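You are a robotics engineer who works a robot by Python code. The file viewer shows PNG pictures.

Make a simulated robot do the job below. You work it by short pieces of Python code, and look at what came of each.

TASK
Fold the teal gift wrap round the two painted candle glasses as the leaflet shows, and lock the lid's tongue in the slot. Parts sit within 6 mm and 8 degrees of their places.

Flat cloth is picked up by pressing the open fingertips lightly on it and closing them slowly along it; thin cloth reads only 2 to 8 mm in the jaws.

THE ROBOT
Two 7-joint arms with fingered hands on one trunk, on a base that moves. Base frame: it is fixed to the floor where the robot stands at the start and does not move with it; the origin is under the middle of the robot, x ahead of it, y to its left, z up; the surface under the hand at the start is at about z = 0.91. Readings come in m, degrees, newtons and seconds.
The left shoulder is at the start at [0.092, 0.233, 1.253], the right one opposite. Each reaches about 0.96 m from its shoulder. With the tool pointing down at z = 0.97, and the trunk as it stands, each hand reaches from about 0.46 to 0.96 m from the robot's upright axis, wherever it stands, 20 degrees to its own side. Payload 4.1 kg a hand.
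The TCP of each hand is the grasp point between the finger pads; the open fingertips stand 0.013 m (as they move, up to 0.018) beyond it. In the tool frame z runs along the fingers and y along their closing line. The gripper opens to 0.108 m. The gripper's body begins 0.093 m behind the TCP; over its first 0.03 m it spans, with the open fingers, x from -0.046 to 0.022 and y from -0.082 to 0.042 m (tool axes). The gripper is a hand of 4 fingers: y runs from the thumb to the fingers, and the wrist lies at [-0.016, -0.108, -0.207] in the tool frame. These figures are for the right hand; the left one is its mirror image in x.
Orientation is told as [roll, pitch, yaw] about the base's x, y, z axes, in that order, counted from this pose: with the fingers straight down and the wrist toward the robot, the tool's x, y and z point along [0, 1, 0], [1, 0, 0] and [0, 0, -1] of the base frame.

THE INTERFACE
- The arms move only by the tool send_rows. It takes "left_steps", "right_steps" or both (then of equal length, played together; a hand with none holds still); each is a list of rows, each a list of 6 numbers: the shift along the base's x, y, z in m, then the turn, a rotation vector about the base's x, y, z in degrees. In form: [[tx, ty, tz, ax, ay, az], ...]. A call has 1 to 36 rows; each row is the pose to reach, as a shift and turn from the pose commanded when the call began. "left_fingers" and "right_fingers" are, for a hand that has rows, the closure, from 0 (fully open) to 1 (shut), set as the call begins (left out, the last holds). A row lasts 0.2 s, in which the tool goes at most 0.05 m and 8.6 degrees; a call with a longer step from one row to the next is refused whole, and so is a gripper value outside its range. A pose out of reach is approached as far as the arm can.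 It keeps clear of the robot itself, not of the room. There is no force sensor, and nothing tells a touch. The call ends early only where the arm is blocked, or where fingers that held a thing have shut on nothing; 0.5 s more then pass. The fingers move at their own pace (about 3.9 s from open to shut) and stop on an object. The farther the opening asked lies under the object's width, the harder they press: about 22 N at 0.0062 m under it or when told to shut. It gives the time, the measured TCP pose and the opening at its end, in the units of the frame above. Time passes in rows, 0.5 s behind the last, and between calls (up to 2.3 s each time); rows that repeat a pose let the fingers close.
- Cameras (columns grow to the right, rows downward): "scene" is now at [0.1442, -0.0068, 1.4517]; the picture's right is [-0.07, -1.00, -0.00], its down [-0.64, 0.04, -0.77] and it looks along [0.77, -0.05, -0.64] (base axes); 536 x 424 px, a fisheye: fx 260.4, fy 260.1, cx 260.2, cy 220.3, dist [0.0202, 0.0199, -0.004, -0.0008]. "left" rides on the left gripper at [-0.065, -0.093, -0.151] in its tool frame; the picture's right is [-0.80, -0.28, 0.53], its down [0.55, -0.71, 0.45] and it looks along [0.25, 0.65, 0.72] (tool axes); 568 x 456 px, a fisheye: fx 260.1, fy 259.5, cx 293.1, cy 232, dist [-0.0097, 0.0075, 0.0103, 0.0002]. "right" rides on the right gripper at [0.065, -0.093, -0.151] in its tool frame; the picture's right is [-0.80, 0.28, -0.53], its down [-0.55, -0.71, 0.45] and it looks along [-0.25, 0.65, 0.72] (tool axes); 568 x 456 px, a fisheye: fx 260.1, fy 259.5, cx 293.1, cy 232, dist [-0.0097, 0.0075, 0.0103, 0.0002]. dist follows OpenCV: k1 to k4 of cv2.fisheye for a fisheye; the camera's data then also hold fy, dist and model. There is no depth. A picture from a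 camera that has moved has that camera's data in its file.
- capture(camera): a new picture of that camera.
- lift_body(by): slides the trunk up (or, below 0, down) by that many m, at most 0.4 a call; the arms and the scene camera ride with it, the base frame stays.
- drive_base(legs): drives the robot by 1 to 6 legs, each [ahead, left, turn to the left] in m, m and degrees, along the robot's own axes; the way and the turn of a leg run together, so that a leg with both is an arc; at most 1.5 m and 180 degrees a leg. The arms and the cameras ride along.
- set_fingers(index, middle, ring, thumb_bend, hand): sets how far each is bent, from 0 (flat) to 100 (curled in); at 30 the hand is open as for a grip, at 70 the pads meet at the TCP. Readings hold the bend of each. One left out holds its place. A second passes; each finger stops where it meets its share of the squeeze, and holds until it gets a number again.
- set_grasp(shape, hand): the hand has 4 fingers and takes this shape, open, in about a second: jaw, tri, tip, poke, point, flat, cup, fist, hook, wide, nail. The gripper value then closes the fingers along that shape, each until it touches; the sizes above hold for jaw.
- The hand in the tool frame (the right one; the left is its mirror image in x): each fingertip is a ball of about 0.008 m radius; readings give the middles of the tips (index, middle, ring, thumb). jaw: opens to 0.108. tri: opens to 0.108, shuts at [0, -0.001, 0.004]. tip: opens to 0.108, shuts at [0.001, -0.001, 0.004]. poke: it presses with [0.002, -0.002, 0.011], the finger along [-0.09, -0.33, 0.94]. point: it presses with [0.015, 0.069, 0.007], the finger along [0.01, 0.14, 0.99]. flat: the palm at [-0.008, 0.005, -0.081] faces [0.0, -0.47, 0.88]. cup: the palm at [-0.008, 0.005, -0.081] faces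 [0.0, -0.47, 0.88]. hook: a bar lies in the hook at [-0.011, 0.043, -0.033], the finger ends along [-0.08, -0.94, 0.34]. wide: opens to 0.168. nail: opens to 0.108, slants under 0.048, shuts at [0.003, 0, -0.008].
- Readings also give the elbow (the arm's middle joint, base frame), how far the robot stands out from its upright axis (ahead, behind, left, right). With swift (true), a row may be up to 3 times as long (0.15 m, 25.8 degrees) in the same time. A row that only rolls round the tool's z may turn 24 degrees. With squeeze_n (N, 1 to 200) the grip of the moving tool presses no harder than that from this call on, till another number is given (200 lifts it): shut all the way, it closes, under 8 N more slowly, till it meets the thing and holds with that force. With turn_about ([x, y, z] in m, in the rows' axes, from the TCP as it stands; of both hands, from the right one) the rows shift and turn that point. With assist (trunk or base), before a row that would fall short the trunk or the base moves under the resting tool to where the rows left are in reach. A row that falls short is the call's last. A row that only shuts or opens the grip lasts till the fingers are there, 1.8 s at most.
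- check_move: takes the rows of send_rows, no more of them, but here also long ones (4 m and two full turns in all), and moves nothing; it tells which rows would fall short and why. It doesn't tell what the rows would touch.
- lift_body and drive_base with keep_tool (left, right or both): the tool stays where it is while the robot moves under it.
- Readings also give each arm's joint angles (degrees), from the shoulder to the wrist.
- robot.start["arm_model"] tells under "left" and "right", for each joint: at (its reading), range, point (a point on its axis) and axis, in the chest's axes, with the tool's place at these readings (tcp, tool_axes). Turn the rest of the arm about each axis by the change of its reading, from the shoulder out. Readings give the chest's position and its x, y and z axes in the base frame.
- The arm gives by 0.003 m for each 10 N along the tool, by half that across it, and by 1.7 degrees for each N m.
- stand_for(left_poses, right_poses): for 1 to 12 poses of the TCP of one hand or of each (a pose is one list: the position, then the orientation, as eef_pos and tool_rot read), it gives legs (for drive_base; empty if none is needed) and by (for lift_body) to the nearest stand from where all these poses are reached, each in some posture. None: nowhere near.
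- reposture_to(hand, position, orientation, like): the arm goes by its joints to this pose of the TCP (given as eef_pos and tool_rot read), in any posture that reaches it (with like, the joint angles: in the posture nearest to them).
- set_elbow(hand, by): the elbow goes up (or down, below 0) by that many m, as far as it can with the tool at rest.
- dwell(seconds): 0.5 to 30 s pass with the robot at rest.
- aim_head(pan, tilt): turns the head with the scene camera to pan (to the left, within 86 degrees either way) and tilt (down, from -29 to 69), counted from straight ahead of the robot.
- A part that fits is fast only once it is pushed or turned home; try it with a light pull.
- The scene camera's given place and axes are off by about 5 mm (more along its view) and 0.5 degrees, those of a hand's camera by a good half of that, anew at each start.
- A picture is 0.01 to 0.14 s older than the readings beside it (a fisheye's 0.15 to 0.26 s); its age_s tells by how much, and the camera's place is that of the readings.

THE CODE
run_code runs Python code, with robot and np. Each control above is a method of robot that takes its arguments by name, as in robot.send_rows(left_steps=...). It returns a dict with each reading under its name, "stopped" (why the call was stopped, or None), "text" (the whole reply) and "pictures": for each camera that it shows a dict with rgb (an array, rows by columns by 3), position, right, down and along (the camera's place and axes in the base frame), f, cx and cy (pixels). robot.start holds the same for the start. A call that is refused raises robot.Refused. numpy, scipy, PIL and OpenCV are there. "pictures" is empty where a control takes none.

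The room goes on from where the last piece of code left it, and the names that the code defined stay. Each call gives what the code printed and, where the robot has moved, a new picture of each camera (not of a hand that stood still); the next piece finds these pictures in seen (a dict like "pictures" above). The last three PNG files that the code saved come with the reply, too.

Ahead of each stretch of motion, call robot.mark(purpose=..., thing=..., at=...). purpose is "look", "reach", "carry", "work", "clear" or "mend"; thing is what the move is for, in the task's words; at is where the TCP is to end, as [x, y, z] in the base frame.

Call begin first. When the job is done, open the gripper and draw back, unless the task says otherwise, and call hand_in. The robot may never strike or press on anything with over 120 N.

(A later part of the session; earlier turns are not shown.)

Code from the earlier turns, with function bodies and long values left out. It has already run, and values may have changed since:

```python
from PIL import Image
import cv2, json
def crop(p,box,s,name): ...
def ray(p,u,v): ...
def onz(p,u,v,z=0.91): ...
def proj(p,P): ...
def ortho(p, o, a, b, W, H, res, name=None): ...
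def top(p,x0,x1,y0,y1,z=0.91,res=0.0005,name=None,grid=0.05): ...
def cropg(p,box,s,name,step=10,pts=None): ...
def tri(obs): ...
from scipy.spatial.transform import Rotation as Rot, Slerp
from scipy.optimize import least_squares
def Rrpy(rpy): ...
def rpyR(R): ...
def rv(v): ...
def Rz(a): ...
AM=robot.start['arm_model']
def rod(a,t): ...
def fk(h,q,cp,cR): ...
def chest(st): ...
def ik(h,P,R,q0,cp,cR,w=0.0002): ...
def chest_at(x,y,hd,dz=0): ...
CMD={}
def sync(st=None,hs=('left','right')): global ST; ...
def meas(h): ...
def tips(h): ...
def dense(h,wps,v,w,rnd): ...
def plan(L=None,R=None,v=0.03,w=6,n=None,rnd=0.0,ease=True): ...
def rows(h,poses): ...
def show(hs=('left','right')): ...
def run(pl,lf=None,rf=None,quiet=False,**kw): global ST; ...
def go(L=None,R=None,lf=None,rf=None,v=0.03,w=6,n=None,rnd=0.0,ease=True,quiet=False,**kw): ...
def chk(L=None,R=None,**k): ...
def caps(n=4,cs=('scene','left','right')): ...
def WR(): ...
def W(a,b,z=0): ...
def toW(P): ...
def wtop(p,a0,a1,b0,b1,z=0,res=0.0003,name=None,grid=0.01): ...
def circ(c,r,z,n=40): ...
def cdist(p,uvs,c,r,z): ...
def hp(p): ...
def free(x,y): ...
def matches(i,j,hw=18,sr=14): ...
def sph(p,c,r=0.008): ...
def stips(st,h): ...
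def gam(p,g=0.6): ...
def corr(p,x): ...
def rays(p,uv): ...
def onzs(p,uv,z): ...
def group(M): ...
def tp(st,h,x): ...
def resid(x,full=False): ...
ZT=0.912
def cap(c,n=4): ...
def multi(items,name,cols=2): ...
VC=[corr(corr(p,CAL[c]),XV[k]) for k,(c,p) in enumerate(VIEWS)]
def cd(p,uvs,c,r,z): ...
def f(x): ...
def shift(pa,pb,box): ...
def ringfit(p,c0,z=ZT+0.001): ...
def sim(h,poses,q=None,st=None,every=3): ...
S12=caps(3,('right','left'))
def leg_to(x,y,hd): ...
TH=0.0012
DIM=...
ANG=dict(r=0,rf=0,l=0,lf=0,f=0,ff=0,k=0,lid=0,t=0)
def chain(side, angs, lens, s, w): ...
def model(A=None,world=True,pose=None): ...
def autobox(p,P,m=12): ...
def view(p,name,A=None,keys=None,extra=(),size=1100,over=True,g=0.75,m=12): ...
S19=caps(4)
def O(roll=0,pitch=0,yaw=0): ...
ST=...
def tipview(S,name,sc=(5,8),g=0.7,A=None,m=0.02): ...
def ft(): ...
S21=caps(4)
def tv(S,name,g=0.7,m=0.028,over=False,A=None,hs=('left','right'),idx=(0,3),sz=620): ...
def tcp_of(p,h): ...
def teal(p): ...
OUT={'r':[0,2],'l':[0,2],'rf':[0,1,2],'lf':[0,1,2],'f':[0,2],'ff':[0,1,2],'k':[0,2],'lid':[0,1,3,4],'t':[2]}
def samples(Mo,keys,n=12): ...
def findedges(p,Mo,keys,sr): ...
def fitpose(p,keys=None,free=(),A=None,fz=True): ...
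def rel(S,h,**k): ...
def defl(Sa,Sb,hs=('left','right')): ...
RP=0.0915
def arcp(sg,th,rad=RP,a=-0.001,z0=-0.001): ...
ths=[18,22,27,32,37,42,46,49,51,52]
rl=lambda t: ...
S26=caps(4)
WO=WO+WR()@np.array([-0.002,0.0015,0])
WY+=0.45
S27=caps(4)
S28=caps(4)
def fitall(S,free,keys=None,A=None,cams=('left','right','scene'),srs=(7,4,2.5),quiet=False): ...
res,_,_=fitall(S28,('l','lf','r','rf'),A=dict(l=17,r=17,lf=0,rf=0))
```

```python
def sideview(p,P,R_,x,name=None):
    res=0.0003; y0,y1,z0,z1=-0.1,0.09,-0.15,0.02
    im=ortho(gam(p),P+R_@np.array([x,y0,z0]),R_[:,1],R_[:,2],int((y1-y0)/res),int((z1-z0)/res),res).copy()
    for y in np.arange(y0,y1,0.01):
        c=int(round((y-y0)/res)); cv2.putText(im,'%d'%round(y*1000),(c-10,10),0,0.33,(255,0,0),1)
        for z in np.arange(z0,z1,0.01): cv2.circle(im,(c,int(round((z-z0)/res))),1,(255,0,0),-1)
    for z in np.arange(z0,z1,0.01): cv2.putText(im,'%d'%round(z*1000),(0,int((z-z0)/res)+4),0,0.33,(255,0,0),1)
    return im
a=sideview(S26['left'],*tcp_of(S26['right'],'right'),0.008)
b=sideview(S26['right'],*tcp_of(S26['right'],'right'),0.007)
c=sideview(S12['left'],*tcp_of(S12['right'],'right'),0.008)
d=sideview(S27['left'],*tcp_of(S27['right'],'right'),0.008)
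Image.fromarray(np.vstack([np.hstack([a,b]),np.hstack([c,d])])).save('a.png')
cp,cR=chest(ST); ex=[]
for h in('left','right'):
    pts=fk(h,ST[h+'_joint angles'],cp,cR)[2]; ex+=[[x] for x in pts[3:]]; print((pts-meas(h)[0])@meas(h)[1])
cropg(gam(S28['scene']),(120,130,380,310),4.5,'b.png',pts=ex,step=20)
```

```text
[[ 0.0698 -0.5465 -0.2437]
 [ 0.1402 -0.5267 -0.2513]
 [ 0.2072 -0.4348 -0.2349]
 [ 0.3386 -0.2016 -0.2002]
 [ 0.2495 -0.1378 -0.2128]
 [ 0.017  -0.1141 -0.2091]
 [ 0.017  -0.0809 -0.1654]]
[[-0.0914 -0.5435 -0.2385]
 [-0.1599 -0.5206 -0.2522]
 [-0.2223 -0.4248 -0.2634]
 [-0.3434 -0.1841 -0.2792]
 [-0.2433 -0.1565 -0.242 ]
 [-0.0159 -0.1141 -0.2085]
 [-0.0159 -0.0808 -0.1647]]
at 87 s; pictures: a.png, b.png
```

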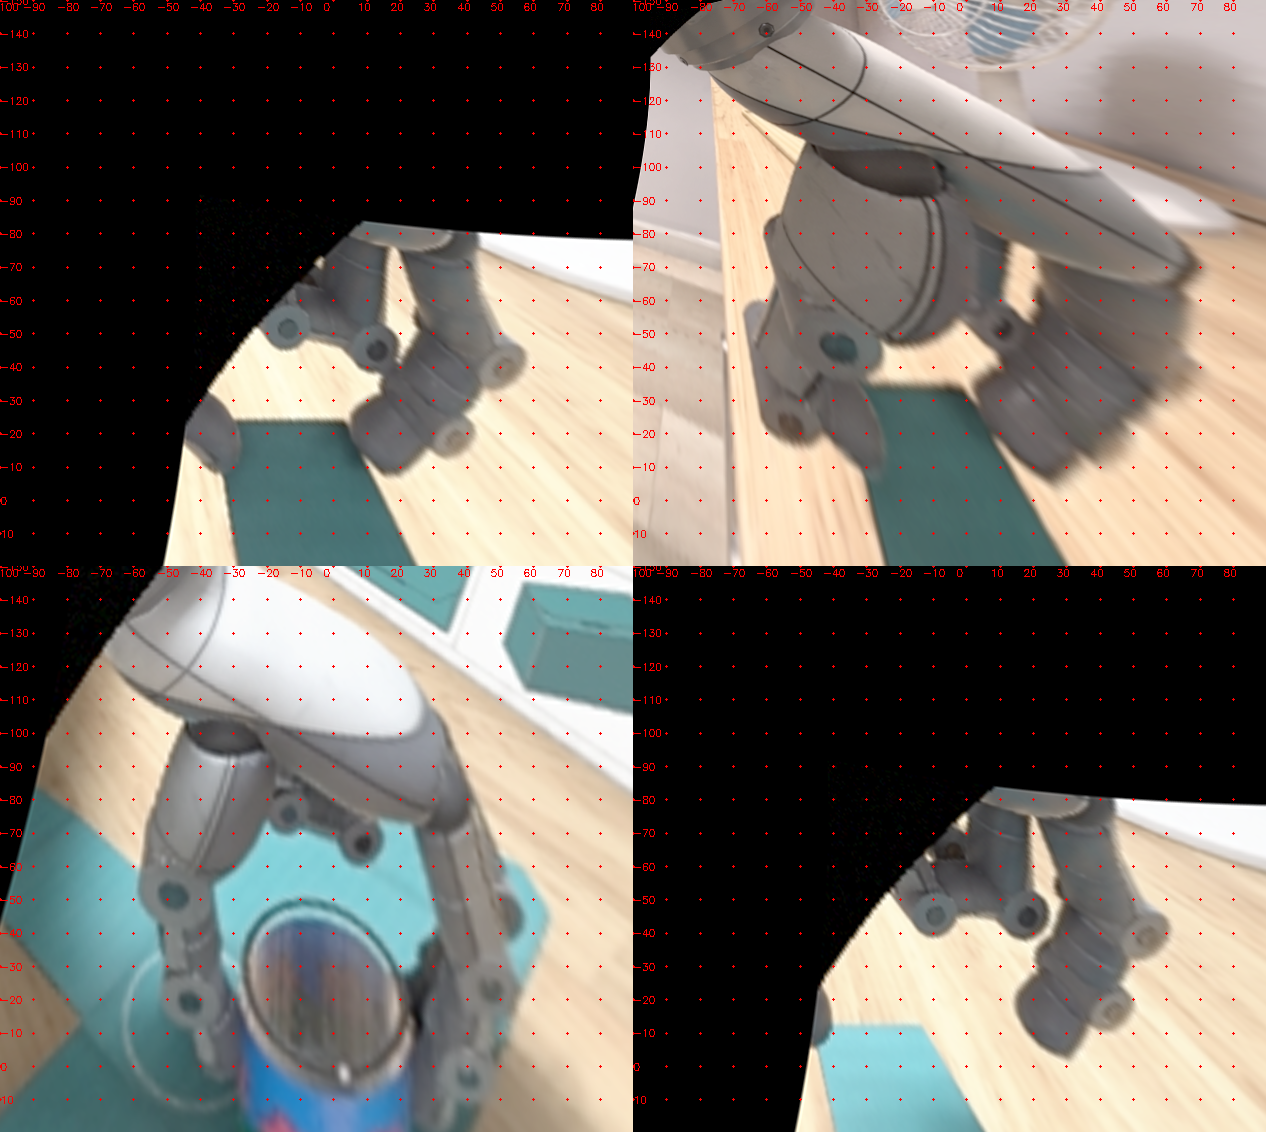

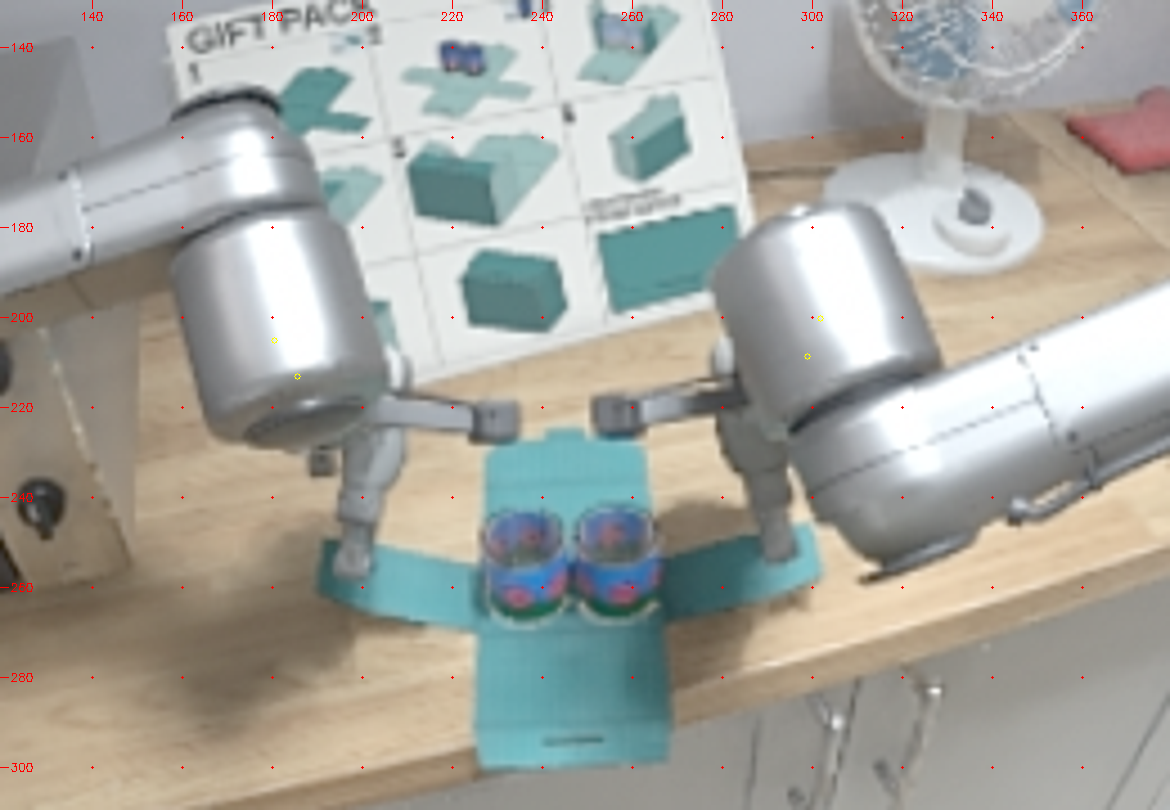

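```python
def hand_caps(h,shape,T=None):
    # capsules (p,q,r,name) in the right tool frame, mm
    T=np.array(ST[h+'_fingertips'] if T is None else T)*1000
    if h=='left': T=T*[-1,1,1]
    I,Th=T[0],T[3]; C=[]
    if shape=='point':
        ch=[I,I+[0,-3,-20],I+[0,-12,-42],[10,33,-80]]; tc=[Th,Th+[0,-22,-8],[-3,-42,-52],[-5,-28,-78]]
    else:
        k=np.clip((4-I[2])/12,0,1)
        ch=[I,I+np.array([0,6,-17])*(1-k)+np.array([0,15,-7])*k,[2,40+I[1]*0.3+4*k,-38],[8,33,-80]]
        tc=[Th,Th+np.array([0,-10,-23])*(1-k)+np.array([-1,-23,-13])*k,[-3,-36+Th[1]*0.35+7*k,-49],[-5,-28,-78]]
    C+=[(ch[0],ch[1],7.3,'i_tip'),(ch[1],ch[2],8.5,'i_mid'),(ch[2],ch[3],10,'i_prox'),(tc[0],tc[1],8.3,'t_tip'),(tc[1],tc[2],11.5,'t_mid'),(np.array(tc[2])*0.4+np.array(tc[3])*0.6,tc[3],21,'thenar')]
    for x,o in((-10,0),(-28,-5)): C+=[([x,25,-80],[x,24+o,-34+o],9,'curl'),([x,24+o,-34+o],[x,-2+o,-35+o],8,'curl')]
    for x in(8,-14,-36): C+=[([x,30,-85],[x*0.6-6,-55,-128],16,'palm')]
    C+=[([-16,-78,-161],[-16,-110,-204],42,'flange'),([20,-85,-160],[62,-97,-157],17,'cam')]
    m=np.array([-1,1,1]) if h=='left' else 1
    return [(np.array(a,float)*m/1000,np.array(b,float)*m/1000,r_/1000,n) for a,b,r_,n in C]
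def spheres(h,P,R_,shape,T=None,q=None):
    S=[];N=[]
    C=[(P+R_@a,P+R_@b,r_,n) for a,b,r_,n in hand_caps(h,shape,T)]
    if q is not None:
        cp,cR=chest(ST); Pq,Rq,pts=fk(h,q,cp,cR); pts=pts+(P-Pq); m=AM[h]; Rr=np.eye(3)
        for i in range(5): Rr=Rr@rod(np.array(m['axis'][i])/np.linalg.norm(m['axis'][i]),np.radians(q[i]-m['at'][i]))
        ax=cR@Rr@np.array(m['axis'][5]); ax*=np.sign(ax@(pts[4]-pts[5]))
        C+=[(pts[5]-0.025*ax,pts[5]+0.095*ax,0.052,'wrist'),(pts[5]+0.08*ax,pts[4],0.04,'fore'),(pts[4],pts[3],0.06,'elbow'),(pts[3],pts[3],0.08,'elbow')]
    for a,b,r_,n in C:
        for t in np.linspace(0,1,max(2,int(np.linalg.norm(b-a)/r_*2)+1)): S.append(np.r_[a+(b-a)*t,r_]); N.append(n)
    return np.array(S),N
def boxd(X,o,R_,lo,hi):
    Y=(X-o)@R_; d=np.maximum(np.array(lo)-Y,Y-np.array(hi)); return np.linalg.norm(np.maximum(d,0),axis=1)+np.minimum(d.max(1),0)
print('mw corner',onz(S19['scene'],151,257,ZT),onz(S21['left'],172,350,ZT),'top',tri([(VC[1],124,141),(VC[0],112,127),(VC[5],194,62)]))
print('leaflet BL',onz(VC[5],327,152,ZT),'BR',onz(VC[8],121,159,ZT),'TL',tri([(VC[1],136.5,143),(VC[5],221,31),(S19['left'],113,115)]))
OBS={'counter':(np.array([0.528,0,ZT]),Rz(-9.5),[0,-2,-1],[1,2,0]),'mw':(np.array([0.815,0.59,ZT]),Rz(-9.5),[-0.03,0,0],[0.35,0.5,0.27]),'leaflet':(np.array([0.903,0.066,ZT]),Rz(-3)@rv([0,20,0]),[0,0,0],[0.01,0.42,0.32]),'tray':(np.array([0.663,-0.075,ZT]),Rz(-30),[-0.05,-0.085,0],[0.05,0.085,0.012])}
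def clear(h,P,R_,shape,T=None,q=None):
    S,N=spheres(h,P,R_,shape,T,q); o={}
    for k,b in OBS.items():
        d=boxd(S[:,:3],*b)-S[:,3]; o[k]=(round(d.min()*1000),N[d.argmin()])
        if k=='counter':
            d=np.where([n in('i_tip','t_tip') for n in N],9,d); o['counter2']=(round(d.min()*1000),N[d.argmin()])
    Y=toW(S[:,:3]); d=np.hypot(np.maximum(np.hypot(Y[:,0],np.abs(Y[:,1])-0.027)-0.025,0),np.maximum(Y[:,2]-0.056,0))-S[:,3]; o['glass']=(round(d.min()*1000),N[d.argmin()])
    return o,S,N
def audit(pl,shapes,T={},step=2):
    res={}; qs={h:sim(h,pl[h]) for h in pl}; N=len(next(iter(pl.values())))
    for i in list(range(0,N,step))+[N-1]:
        SS={}
        for h in('left','right'):
            P,R_=pl[h][i] if h in pl else CMD[h]; q=qs[h][i][0] if h in pl else np.array(ST[h+'_joint angles'])
            o,S,Nn=clear(h,P,R_,shapes[h],T.get(h),q); SS[h]=(S,Nn)
            if h in pl:
                for k,v in o.items(): res[h[0]+':'+k]=min(res.get(h[0]+':'+k,(999,)),v+(i,))
        (A,Na),(B,Nb)=SS['left'],SS['right']; D=np.linalg.norm(A[:,None,:3]-B[None,:,:3],axis=2)-A[:,3:]-B[:,3]; a,b=np.unravel_index(D.argmin(),D.shape)
        res['hands']=min(res.get('hands',(999,)),(round(D.min()*1000),Na[a],Nb[b],i))
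    print({k:v for k,v in res.items() if v[0]<60})
    for h in pl: print(h,'q end',qs[h][-1][0].round(0),'max err',round(max(x[1] for x in qs[h]),3))
def chkp(pl):
    N=len(next(iter(pl.values()))); idx=np.unique(np.linspace(0,N-1,min(N,36)).round().astype(int))
    t=robot.check_move(**{h+'_steps':rows(h,[pl[h][i] for i in idx]) for h in pl})['text']; print([x for x in t.split('\n') if 'fingertips at' not in x]); return t.startswith('every')
def at(ball,R_,tip): return (np.array(ball)-R_@np.array(tip),R_)
def endball(sd,th,ph,s_,a,r_):
    p=chain(sd,[th,ph],[DIM['E']],s_,a); ps=np.radians(th+ph); sg=1 if sd=='l' else -1
    return W(*(p+(r_+TH)*np.array([0,sg*np.sin(ps),-np.cos(ps)])))
TL=np.array([[-0.015,0.068,0.0],[0.01,-0.004,-0.05],[0.027,-0.008,-0.06],[0.0,-0.02,-0.03]])
TR=np.array([[0,0.0445,0.003],[-0.01,-0.004,-0.05],[-0.027,-0.008,-0.06],[-0.004,-0.0445,0.002]])
def end_plans(TL,TR):
    OL0=O(-45,-12,0); OL1=O(-30,-15,0); OR0=O(32,-22,35); OR1=O(8,-24,72); OR2=O(0,-20,86)
    bl=endball('l',ANG['l']-3,0,0.031,-0.011,0.0073); br=endball('r',ANG['r']-4,0,0.031,0.012,0.008)
    out=lambda sg,d,z:WR()@np.array([0,sg*d,z])
    ap=plan(L=[at(bl+out(1,0.018,0.045),OL0,TL[0]),at(bl+out(1,0.02,0.002),OL0,TL[0]),at(bl,OL0,TL[0])],R=[at(br+out(-1,0.018,0.045),OR0,TR[3]),at(br+out(-1,0.02,0.002),OR0,TR[3]),at(br,OR0,TR[3])],v=[0.025,0.016,0.008],rnd=0.7)
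    sl=lambda A,B,t:Slerp([0,1],Rot.from_matrix([A,B]))(t).as_matrix()
    up={'left':[],'right':[]}; fl={'left':[],'right':[]}
    for t in (1-np.cos(np.linspace(0,np.pi,17)[1:]))/2*0.6+np.linspace(0,1,17)[1:]*0.4:
        th=17+(86-17)*t; ph=8*min(1,t*2.5); s_=0.031-0.006*t
        up['left'].append(at(endball('l',th,ph,s_,-0.011,0.0073),sl(OL0,OL1,t),TL[0])); up['right'].append(at(endball('r',th,ph,s_,0.012,0.008),sl(OR0,OR1,t),TR[3]))
    for t in (1-np.cos(np.linspace(0,np.pi,13)[1:]))/2:
        th=np.interp(t,[0,0.25,0.6,1],[86,94,93,90.5]); ph=np.interp(t,[0,0.25,1],[8,14,88]); s_=0.025-0.012*t
        fl['left'].append(at(endball('l',th,ph,s_,-0.011,0.0073),OL1,TL[0])); fl['right'].append(at(endball('r',th,ph,s_,0.012,0.008),sl(OR1,OR2,t),TR[3]))
    return ap,up,fl
ap,up,fl=end_plans(TL,TR)
dn=[at(endball('r',90.5,88,0.012,0.012,0.008),O(0,p_,86),TR[3]) for p_ in(-14,-7,0)]
al={h:ap[h]+up[h]+fl[h]+(dn if h=='right' else fl[h][-1:]*3) for h in ap}; print(len(ap['left']),len(al['left']))
SH={'left':'point','right':'nail'}
audit(al,SH,{'left':TL,'right':TR}); chkp(al)
```

```text
mw corner [0.8211 0.5943 0.912 ] [0.8073 0.6211 0.912 ] top (array([1.1385, 0.5438, 1.1641]), [0.0035, 0.0014, 0.0029])
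leaflet BL [0.9329 0.4796 0.912 ] BR [0.905  0.0681 0.912 ] TL (array([1.0713, 0.471 , 1.1764]), [0.002, 0.0018, 0.0028])
18 49
{'l:counter': (-4, 'curl', 16), 'l:counter2': (-4, 'curl', 16), 'l:mw': (25, 'palm', 8), 'l:glass': (13, 'i_tip', 46), 'r:counter': (7, 't_tip', 16), 'r:counter2': (17, 't_mid', 16), 'r:glass': (13, 'i_tip', 48), 'hands': (11, 'i_tip', 'i_tip', 48)}
left q end [  42.   53.  -46.  131. -154.   63.  -94.] max err 0.0
right q end [ 111.   38. -134.   92.   11.   25.   85.] max err 0.0
['every row is in reach']
at 87 s; pictures: scene
```

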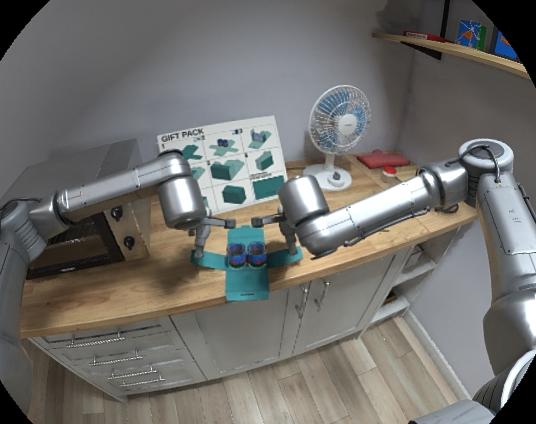

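```python
robot.mark(purpose='reach',thing='undersides of the end flaps',at=list(map(float,W(0.012,-0.15,0.02))))
st=robot.set_grasp(shape='point',hand='left'); ST={**ST,**st}; print(ST['left_fingertips'],ST['left_bend'])
TL=np.array(ST['left_fingertips'])
sl=lambda A,B,t:Slerp([0,1],Rot.from_matrix([A,B]))(t).as_matrix()
OL0=O(-35,0,0); OL1=O(-30,-15,0); OR0=O(32,-22,35); OR1=O(8,-24,72); OR2=O(0,-20,86)
def end_plans(TL,TR):
    bl=endball('l',ANG['l']-3,0,0.032,-0.011,0.0073); br=endball('r',ANG['r']-3.5,0,0.032,0.012,0.008)
    out=lambda sg,d,z:WR()@np.array([0,sg*d,z])
    ap=plan(L=[at(bl+out(1,0.018,0.045),OL0,TL[0]),at(bl+out(1,0.02,0.003),OL0,TL[0]),at(bl,OL0,TL[0])],R=[at(br+out(-1,0.018,0.045),OR0,TR[3]),at(br+out(-1,0.02,0.003),OR0,TR[3]),at(br,OR0,TR[3])],v=[0.025,0.016,0.008],rnd=0.7)
    up={'left':[],'right':[]}; fl={'left':[],'right':[]}
    for t in (1-np.cos(np.linspace(0,np.pi,17)[1:]))/2*0.7+np.linspace(0,1,17)[1:]*0.3:
        th=17+(86-17)*t; ph=8*min(1,t*2.5); s_=0.031-0.006*t
        up['left'].append(at(endball('l',th,ph,s_,-0.011,0.0073),sl(OL0,OL1,t),TL[0])); up['right'].append(at(endball('r',th,ph,s_,0.012,0.008),sl(OR0,OR1,t),TR[3]))
    return ap,up
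ap,up=end_plans(TL,TR)
al={h:ap[h]+up[h] for h in ap}
audit(al,SH,{'left':TL,'right':TR}); chkp(al)
```

```text
[[-0.0154, 0.0732, -0.003], [0.0119, -0.0068, -0.0593], [0.0267, -0.0114, -0.0626], [-0.0123, 0.0368, -0.0302]] [24.0, 98.0, 97.0, 95.0]
{'l:counter': (15, 'i_tip', 16), 'l:counter2': (17, 'curl', 16), 'l:mw': (27, 'wrist', 6), 'l:glass': (33, 'i_tip', 33), 'r:counter': (9, 't_tip', 16), 'r:counter2': (19, 't_mid', 16), 'r:glass': (33, 't_tip', 33), 'hands': (46, 'cam', 'cam', 0)}
left q end [  43.   59.  -47.  132. -151.   60.  -92.] max err 0.0
right q end [  90.   57. -110.  100.   18.   20.   74.] max err 0.0
['every row is in reach']
at 88 s; pictures: scene, left
```

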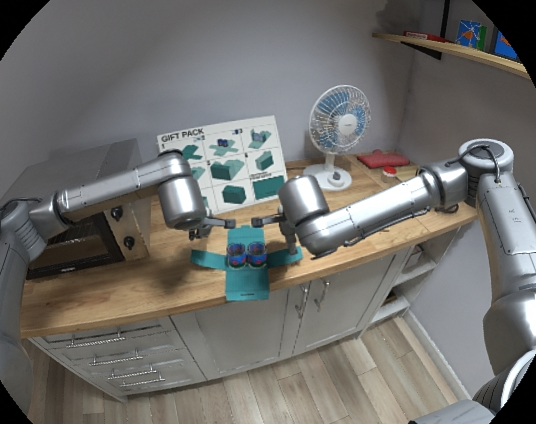

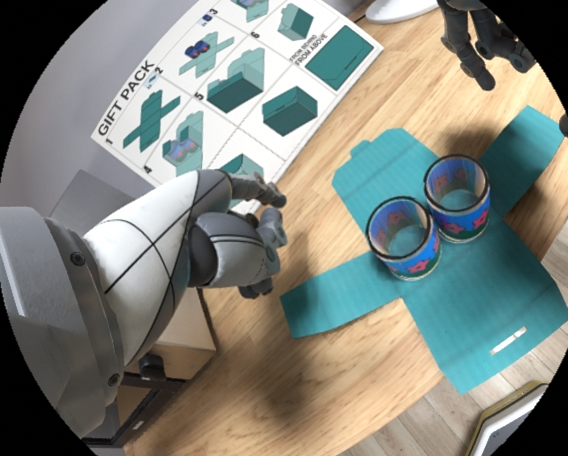

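```python
run(ap,rf=0.34); ft()
S29=caps(3)
def near(S,name,cen,m=0.05,g=0.7,over=True,A=None,cams=('left','right'),sz=620,balls=True):
    it=[]
    for c,ce in zip(cams,cen if np.ndim(cen)==2 else [cen]*len(cams)):
        p=S[c]; b=autobox(p,[sph(p,ce,m)],0)
        if b[2]-b[0]<5 or b[3]-b[1]<5: continue
        ex=[[t] for h in('left','right') for t in tips(h)[[0,3]]] if balls else []
        it.append((gam(p,g),b,sz/max(b[2]-b[0],b[3]-b[1]),ex+(list(model(A).values()) if over else [])))
    multi(it,name,cols=2)
near(S29,'a.png',[W(0,0.13,0.02),W(0,-0.13,0.02)],m=0.07)
```

```text
left [0.6687, 0.5323, 0.9237] [-34.8, 0.1, -23.8] err [-1.5  0.4  1.5] w 0.104 [28.0, 99.0, 100.0, 99.0] q [39.0, 72.7, -52.4, 119.4, -126.4, 36.1, -104.1] elb [0.5726, 1.0177, 1.159]
right [0.6698, 0.2143, 0.9491] [32.2, -22.0, 10.9] err [2.  0.7 0.4] w 0.0708 [44.0, 93.0, 95.0, 44.0] q [65.2, 63.9, -93.4, 101.3, 35.0, 10.5, 72.6] elb [0.2311, -0.0252, 1.2063]
t 92.3 base [0.1197, 0.5897, -23.6] out [0.72, 0.289, 0.651, 0.599] chest [0.1205, 0.588, 1.2313]
left tcp [-85.8 162.9  11.7] tool [[-14.4, 67.9, -0.1], [-11.2, 33.1, -29.3]] W [[-17.8, 151.4, 19.9], [-52.6, 170.5, 42.1]]
right tcp [  44.8 -127.1   37.1] tool [[0.3, 42.8, 3.7], [-4.7, -42.5, 2.9]] W [[77.0, -101.9, 50.4], [15.5, -150.6, 16.6]]
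at 92 s; pictures: scene, right, left, a.png
```

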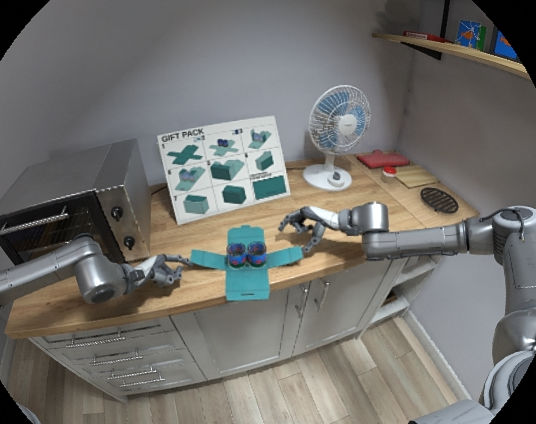

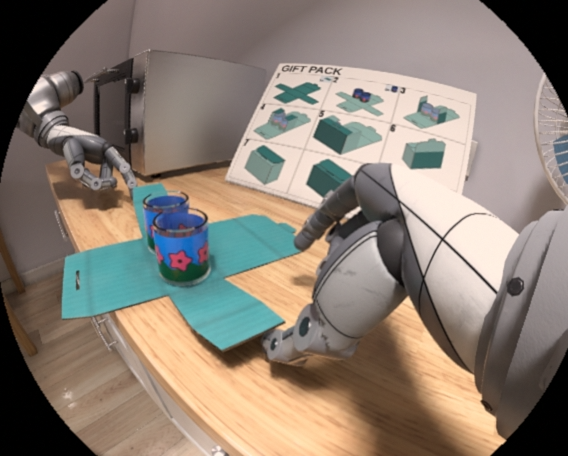

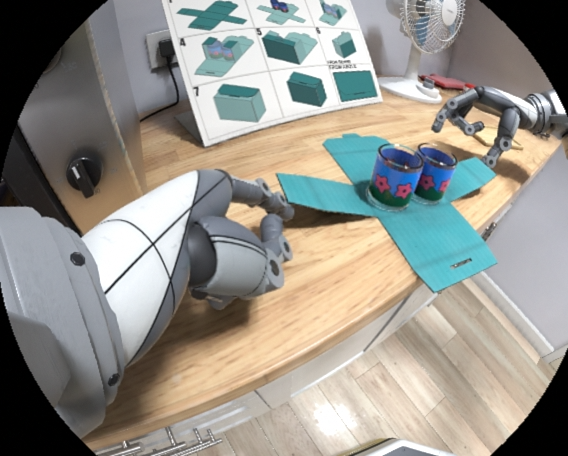

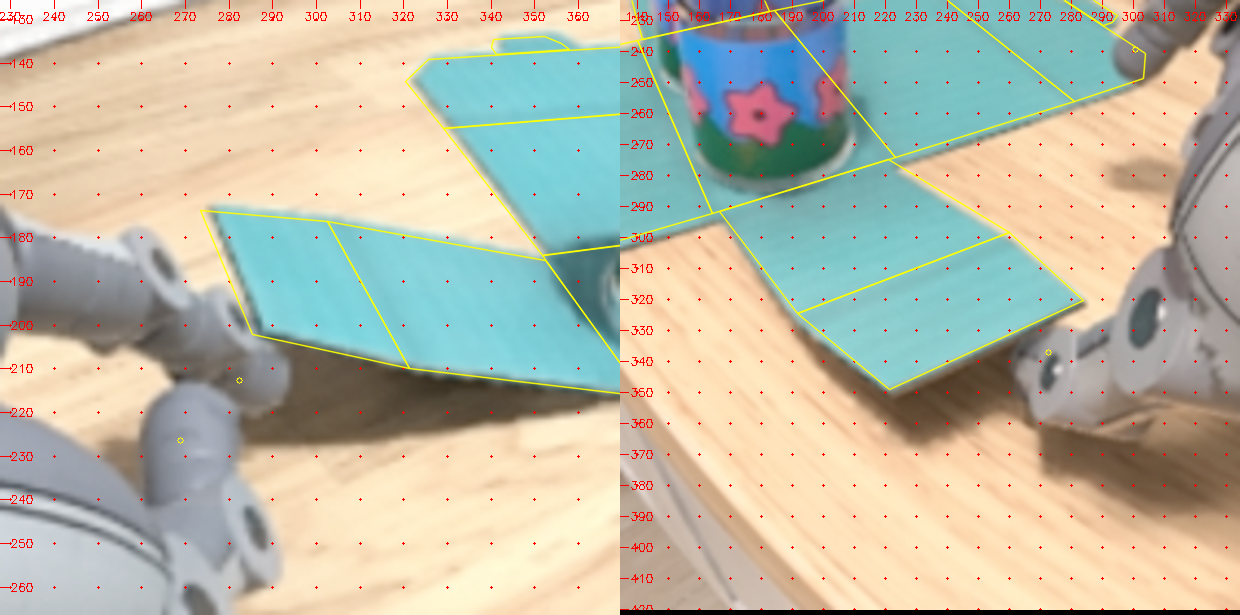

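```python
TL=np.array(ST['left_fingertips']); TR=np.array(ST['right_fingertips']); TR[0]=[0,0.0428,0.0037]; TR[3]=[-0.0045,-0.0425,0.003]
TH=0.0014
_,up=end_plans(TL,TR)
for i,k in enumerate((0.66,0.33)): up['left'][i]=(up['left'][i][0]-WR()[:,0]*0.0053*k,up['left'][i][1])
up['right']=[(p-WR()[:,0]*0.001,r_) for p,r_ in up['right']]
robot.mark(purpose='work',thing='end walls of the gift wrap',at=list(map(float,up['right'][-1][0])))
run(up); ft()
S30=caps(3); ANG.update(l=86,r=86,lf=8,rf=8)
near(S30,'a.png',W(0,0,0.05),m=0.095)
```

```text
left [0.6444, 0.4521, 0.9815] [-30.2, -14.8, -23.8] err [-0.4  0.4  0.8] w 0.104 [28.0, 99.0, 100.0, 99.0] q [42.8, 59.3, -45.7, 131.9, -150.2, 59.7, -92.4] elb [0.6064, 0.9494, 1.1117]
right [0.6866, 0.3143, 1.0256] [8.1, -24.0, 47.8] err [ 1.5  1.6 -0.3] w 0.0709 [44.0, 93.0, 95.0, 44.0] q [90.0, 56.5, -110.8, 100.9, 20.8, 18.8, 71.9] elb [0.3114, 0.02, 1.3072]
t 95.9 base [0.1197, 0.5897, -23.6] out [0.689, 0.289, 0.604, 0.53] chest [0.1222, 0.5894, 1.2322]
left tcp [-75.3  79.7  69.5] tool [[-14.4, 67.9, -0.1], [-11.2, 33.1, -29.3]] W [[-11.4, 67.6, 93.9], [-51.2, 84.9, 107.9]]
right tcp [ 19.4 -28.9 113.6] tool [[0.3, 42.8, 3.7], [-4.7, -42.5, 2.9]] W [[31.3, 9.9, 127.7], [11.8, -65.8, 93.1]]
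at 96 s; pictures: scene, right, left, a.png
```

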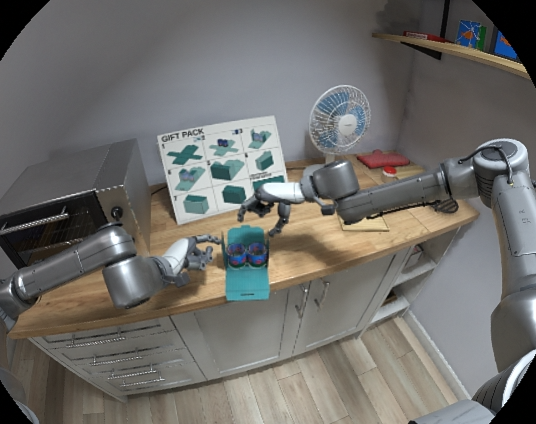

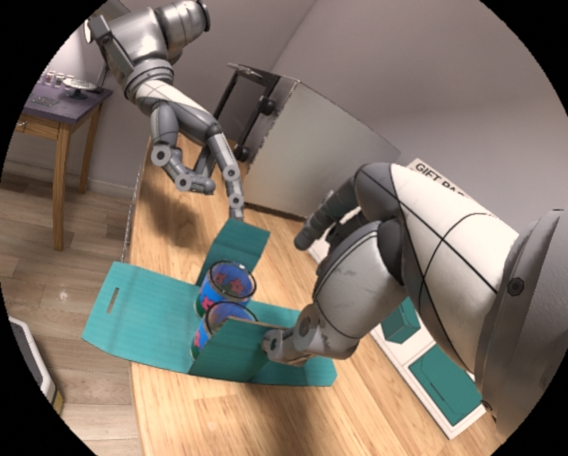

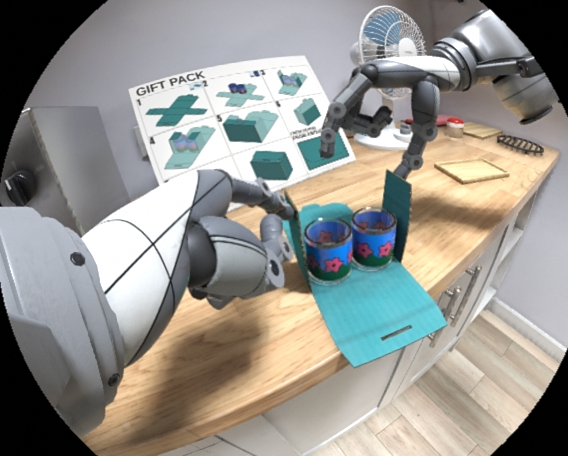

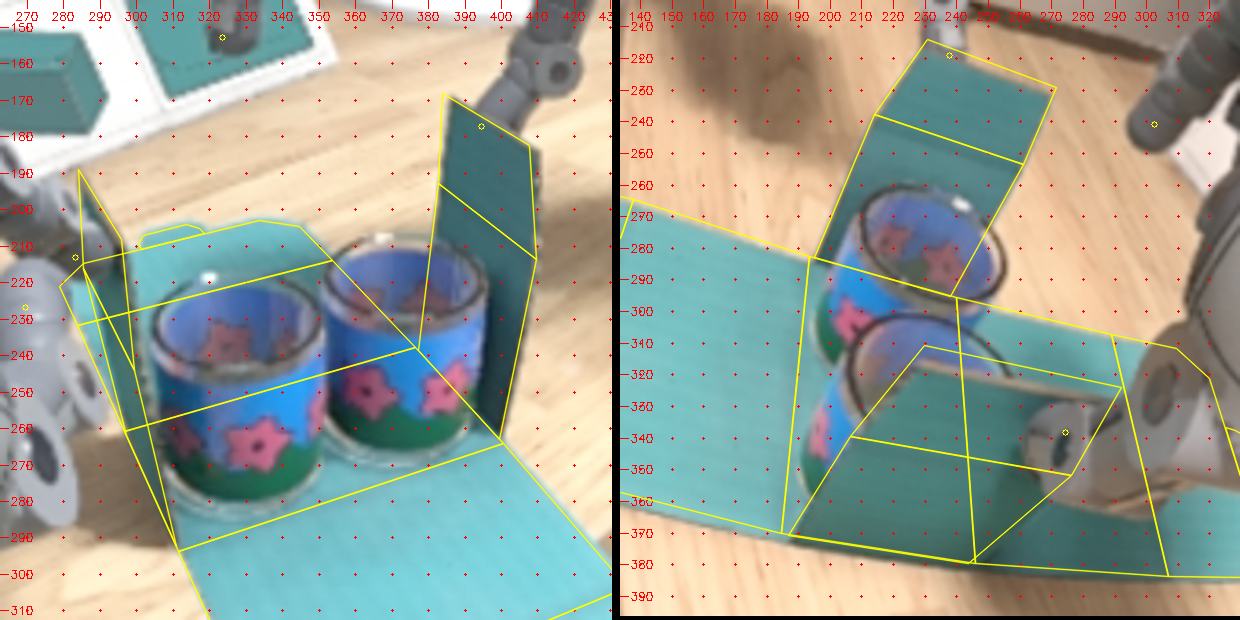

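```python
def flap_pose(t):
    th=np.interp(t,[0,0.25,0.6,1],[86,94,93,90.5]); ph=np.interp(t,[0,0.25,1],[8,14,88]); s_=0.025-0.012*t
    return at(endball('l',th,ph,s_,-0.011,0.007),OL1,TL[0]),at(endball('r',th,ph,s_,0.011,0.008-0.001*min(1,t*5)),sl(OR1,OR2,t),TR[3])
def flap_run(ts):
    ps=[flap_pose(t) for t in ts]; run({'left':[p[0] for p in ps],'right':[p[1] for p in ps]},quiet=True); ft()
robot.mark(purpose='work',thing='end flaps of the gift wrap',at=list(map(float,flap_pose(1)[1][0])))
flap_run([0.04,0.11,0.19,0.28,0.38,0.47,0.53,0.55])
S31=caps(3); ANG.update(l=93,r=93,lf=44,rf=44)
near(S31,'a.png',W(0,0,0.05),m=0.085,over=False); view(S31['scene'],'b.png',keys=['l','r','lf','rf','base'],size=800)
```

```text
left tcp [-76.5  56.1  65.4] tool [[-14.4, 67.9, -0.1], [-11.2, 33.1, -29.3]] W [[-12.8, 43.8, 90.0], [-52.5, 61.2, 103.8]]
right tcp [ 13.8  -3.3 105.3] tool [[0.3, 42.8, 3.7], [-5.4, -44.2, 2.4]] W [[20.5, 37.2, 117.9], [11.9, -43.6, 86.3]]
at 98 s; pictures: scene, right, left, a.png, b.png
```

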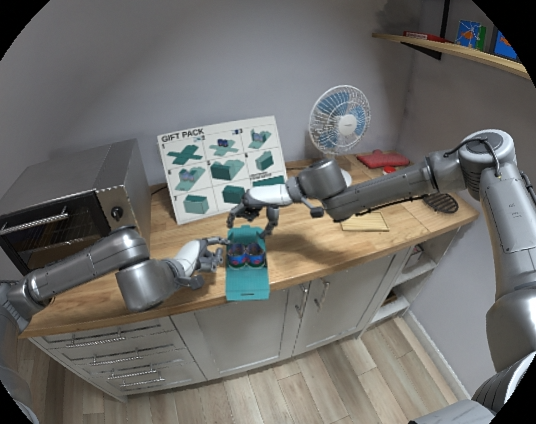

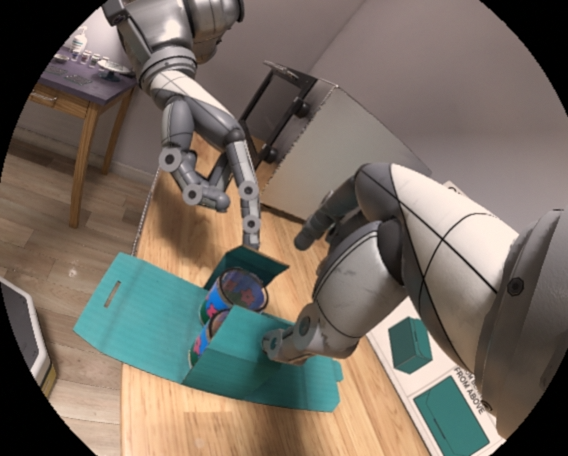

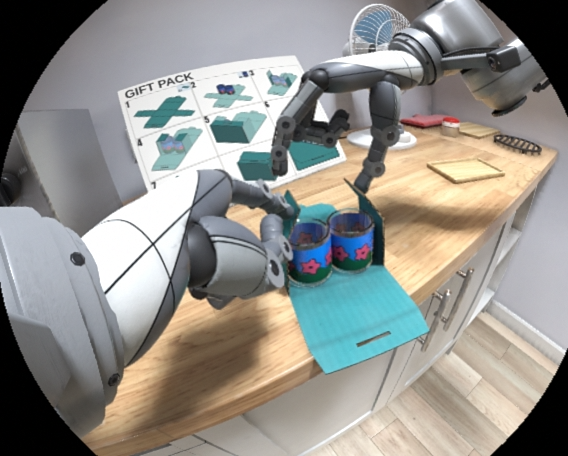

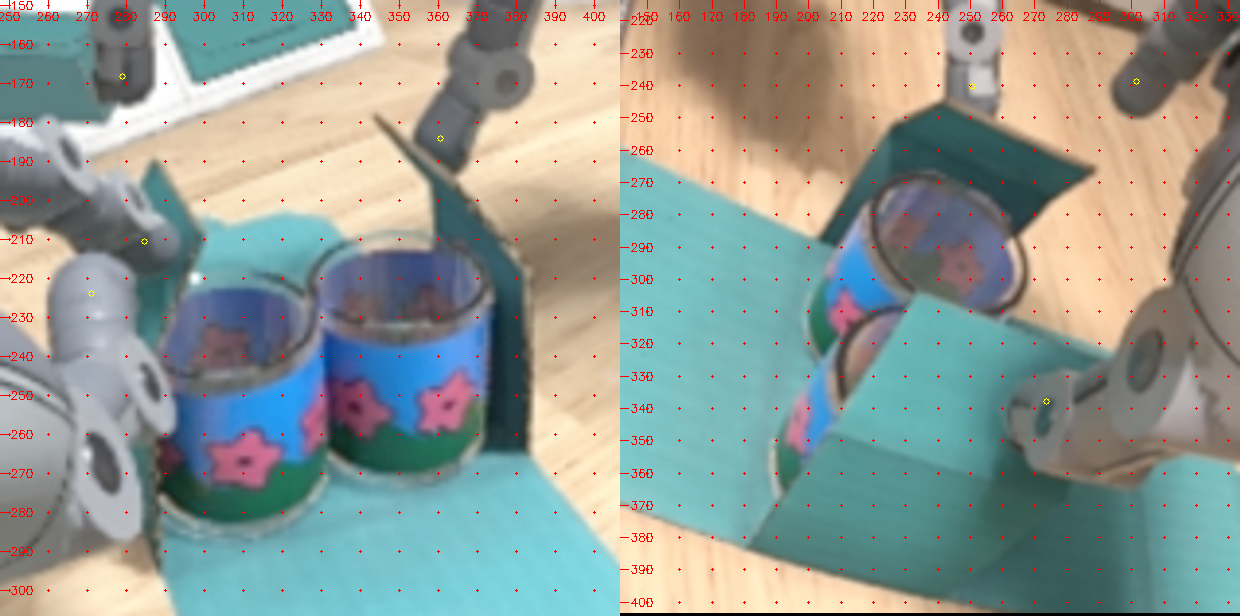

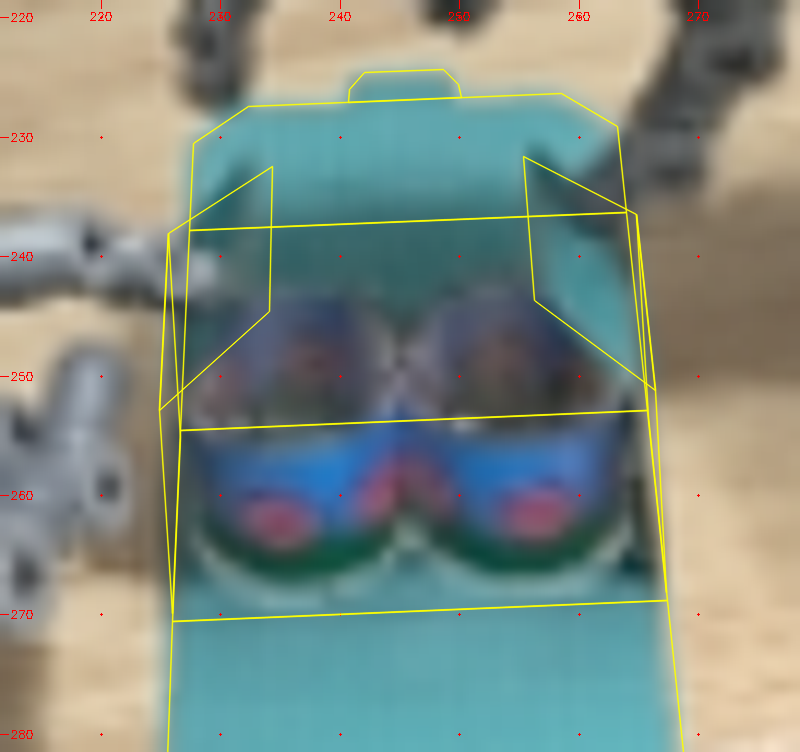

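```python
TR[3]=[-0.005,-0.0435,0.0026]
flap_run([0.6,0.68,0.77,0.86,0.93,0.98,1.0])
S32=caps(3); ANG.update(l=92,r=92,lf=85,rf=85)
near(S32,'a.png',W(0,0,0.05),m=0.08,over=False); near(S32,'c.png',W(0,0,0.05),m=0.08); view(S32['scene'],'b.png',keys=['l','r','lf','rf','base'],size=800)
```

```text
left tcp [-74.2  55.   54.2] tool [[-15.2, 67.5, 0.1], [-11.2, 33.1, -29.3]] W [[-10.9, 41.9, 79.0], [-50.2, 60.1, 92.7]]
right tcp [ 8.9  0.6 95.2] tool [[0.3, 42.8, 3.7], [-3.7, -41.2, 3.2]] W [[11.5, 42.1, 106.4], [9.9, -37.1, 78.1]]
at 100 s; pictures: scene, right, left, a.png, c.png, b.png
```

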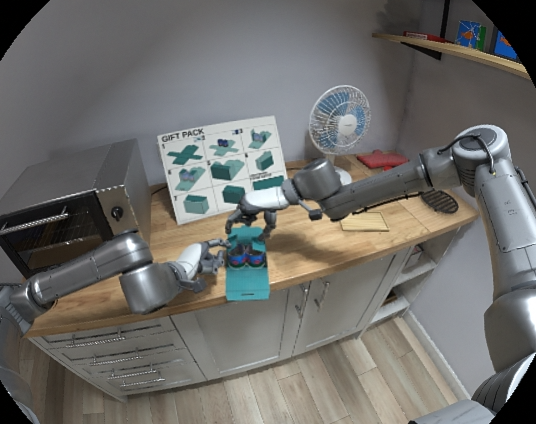

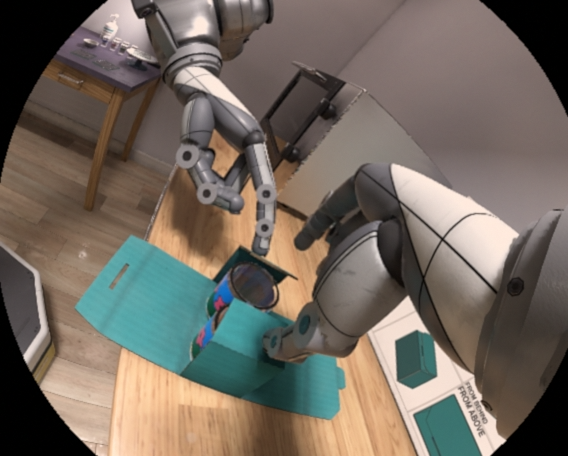

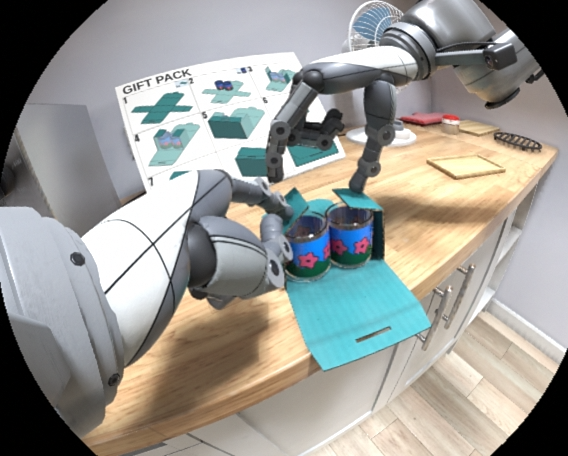

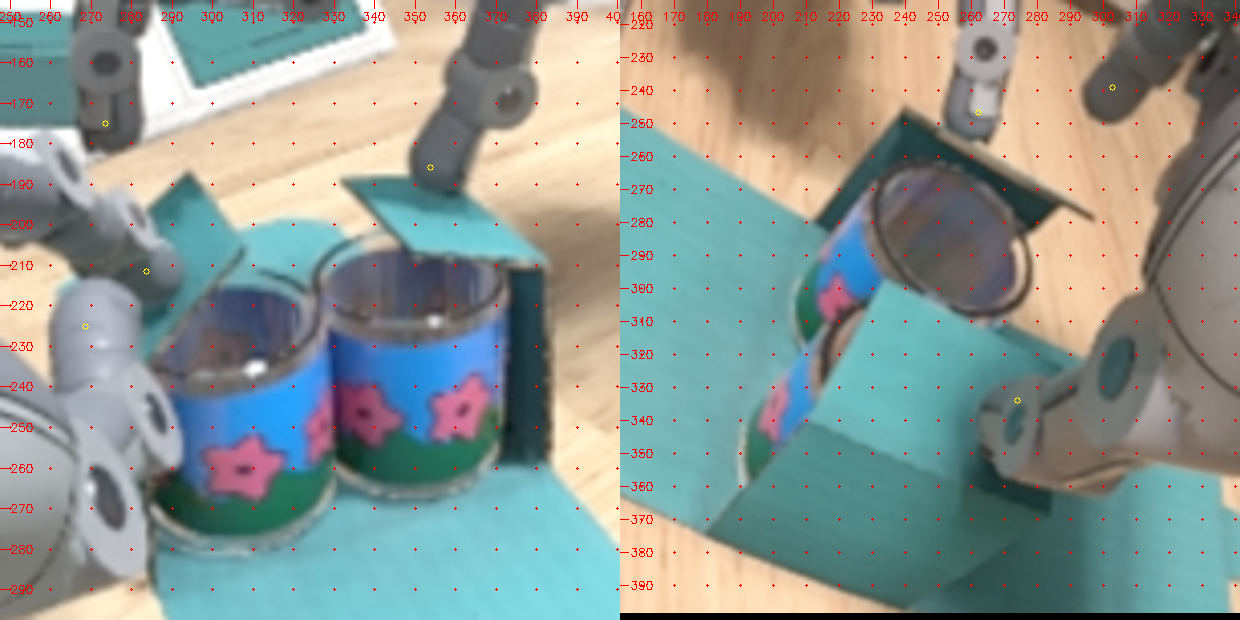

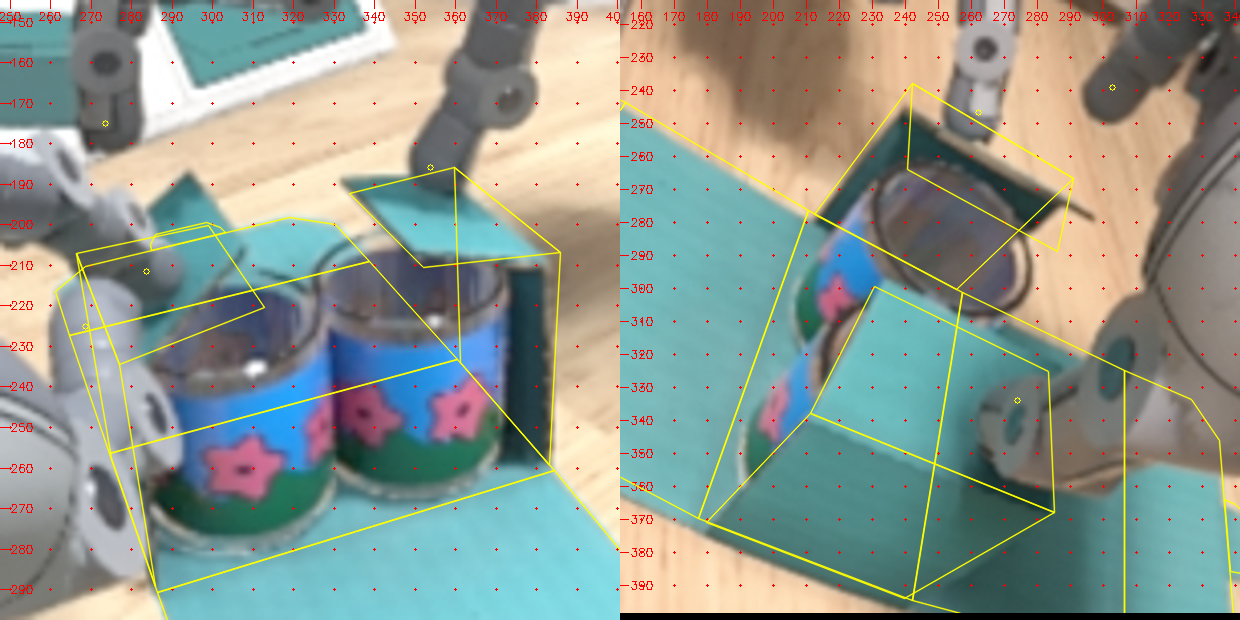

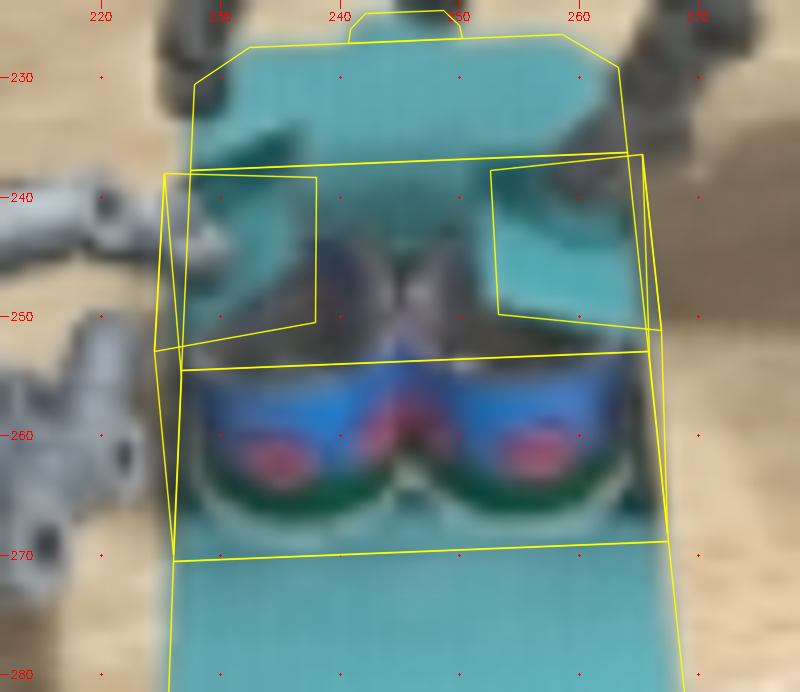

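```python
def ptfit(S,obs,free,dims=(),keys=('f','ff','k','lid','t'),cams=('left','right'),sig=1.5,quiet=False):
    A=dict(ANG); nf=len(free); nd=len(dims); D0=dict(DIM); keys=list(keys)
    x=np.r_[[A[k] for k in free],np.zeros(nd+4+3*len(cams))].astype(float); k0=nf+nd
    def mk(x,i):
        for j,d in enumerate(dims): DIM[d]=D0[d]+x[nf+j]/1000
        m=model({**A,**dict(zip(free,x[:nf]))},pose=np.r_[(x[k0:k0+3]+x[k0+4+3*i:k0+7+3*i])/1000,x[k0+3]]); DIM.update(D0); return m
    for sr in((7,4,2.5) if keys else (1,)):
        ED=[findedges(S[c],mk(x,i),keys,sr if c!='scene' else sr/2+.5) for i,c in enumerate(cams)] if keys else None
        def f(x):
            o=[]
            for i,c in enumerate(cams):
                Mo=mk(x,i)
                o+=[proj(S[c],Mo[k][j])-uv for cc,k,j,uv in obs if cc==c]
            for i,c in enumerate(cams):
                if keys: o.append(0.4*((proj(S[c],samples(mk(x,i),keys)[0])-ED[i][0])*ED[i][1]).sum(1)[ED[i][2]])
            return np.concatenate(o+[x[k0+4:]*0.5/sig,[x[k0+2]*1.0],x[k0:k0+2]*0.03,[x[k0+3]*0.05],x[nf:k0]*0.2])
        o=least_squares(f,x,loss='soft_l1',f_scale=0.8,max_nfev=15); x=o.x
    res=dict(zip(free,x[:nf].round(1).tolist()))
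    if not quiet: print(res,dict(zip(dims,x[nf:k0].round(1))),'pose',x[k0:k0+4].round(1),'cam',x[k0+4:].round(1),'res',o.fun[:2*len(obs)].round(1))
    return res,x[k0:k0+4],x[k0+4:].reshape(-1,3)
obs=[('left','rf',2,(349.5,207.5)),('left','rf',1,(332,188.7)),('left','rf',3,(382.5,210.8)),('left','lf',1,(294,187)),('left','lf',2,(307.7,206.7)),('left','lf',3,(283.5,235)),('left','r',3,(383,259.5)),
('right','lf',1,(297,279.3)),('right','lf',3,(240,246)),('right','lf',0,(287.5,275)),('right','rf',2,(232.5,297.8)),('right','rf',3,(212,341)),('right','r',3,(180,375.5))]
res,pose,_=ptfit(S32,obs,('l','lf','r','rf'),dims=('E','EF','B')); ANG.update(res)
```

```text
{'l': 96.8, 'lf': 45.4, 'r': 96.0, 'rf': 68.6} {'E': np.float64(-2.5), 'EF': np.float64(-0.8), 'B': np.float64(0.5)} pose [ 0.3 -1.3 -0.1 -0.1] cam [-0.7  1.2 -0.2  0.7 -1.2 -1.3] res [ 0.7 -0.2 -0.2  0.5 -0.1 -0.3  0.4  0.1  0.2 -0.8 -0.6  1.2  0.6  0.1
  0.1 -0.  -0.8  0.2  1.3 -0.2  0.9  0.7 -1.6 -1.9 -0.8 -0.7]
at 100 s; pictures: none, as the robot has not moved
```

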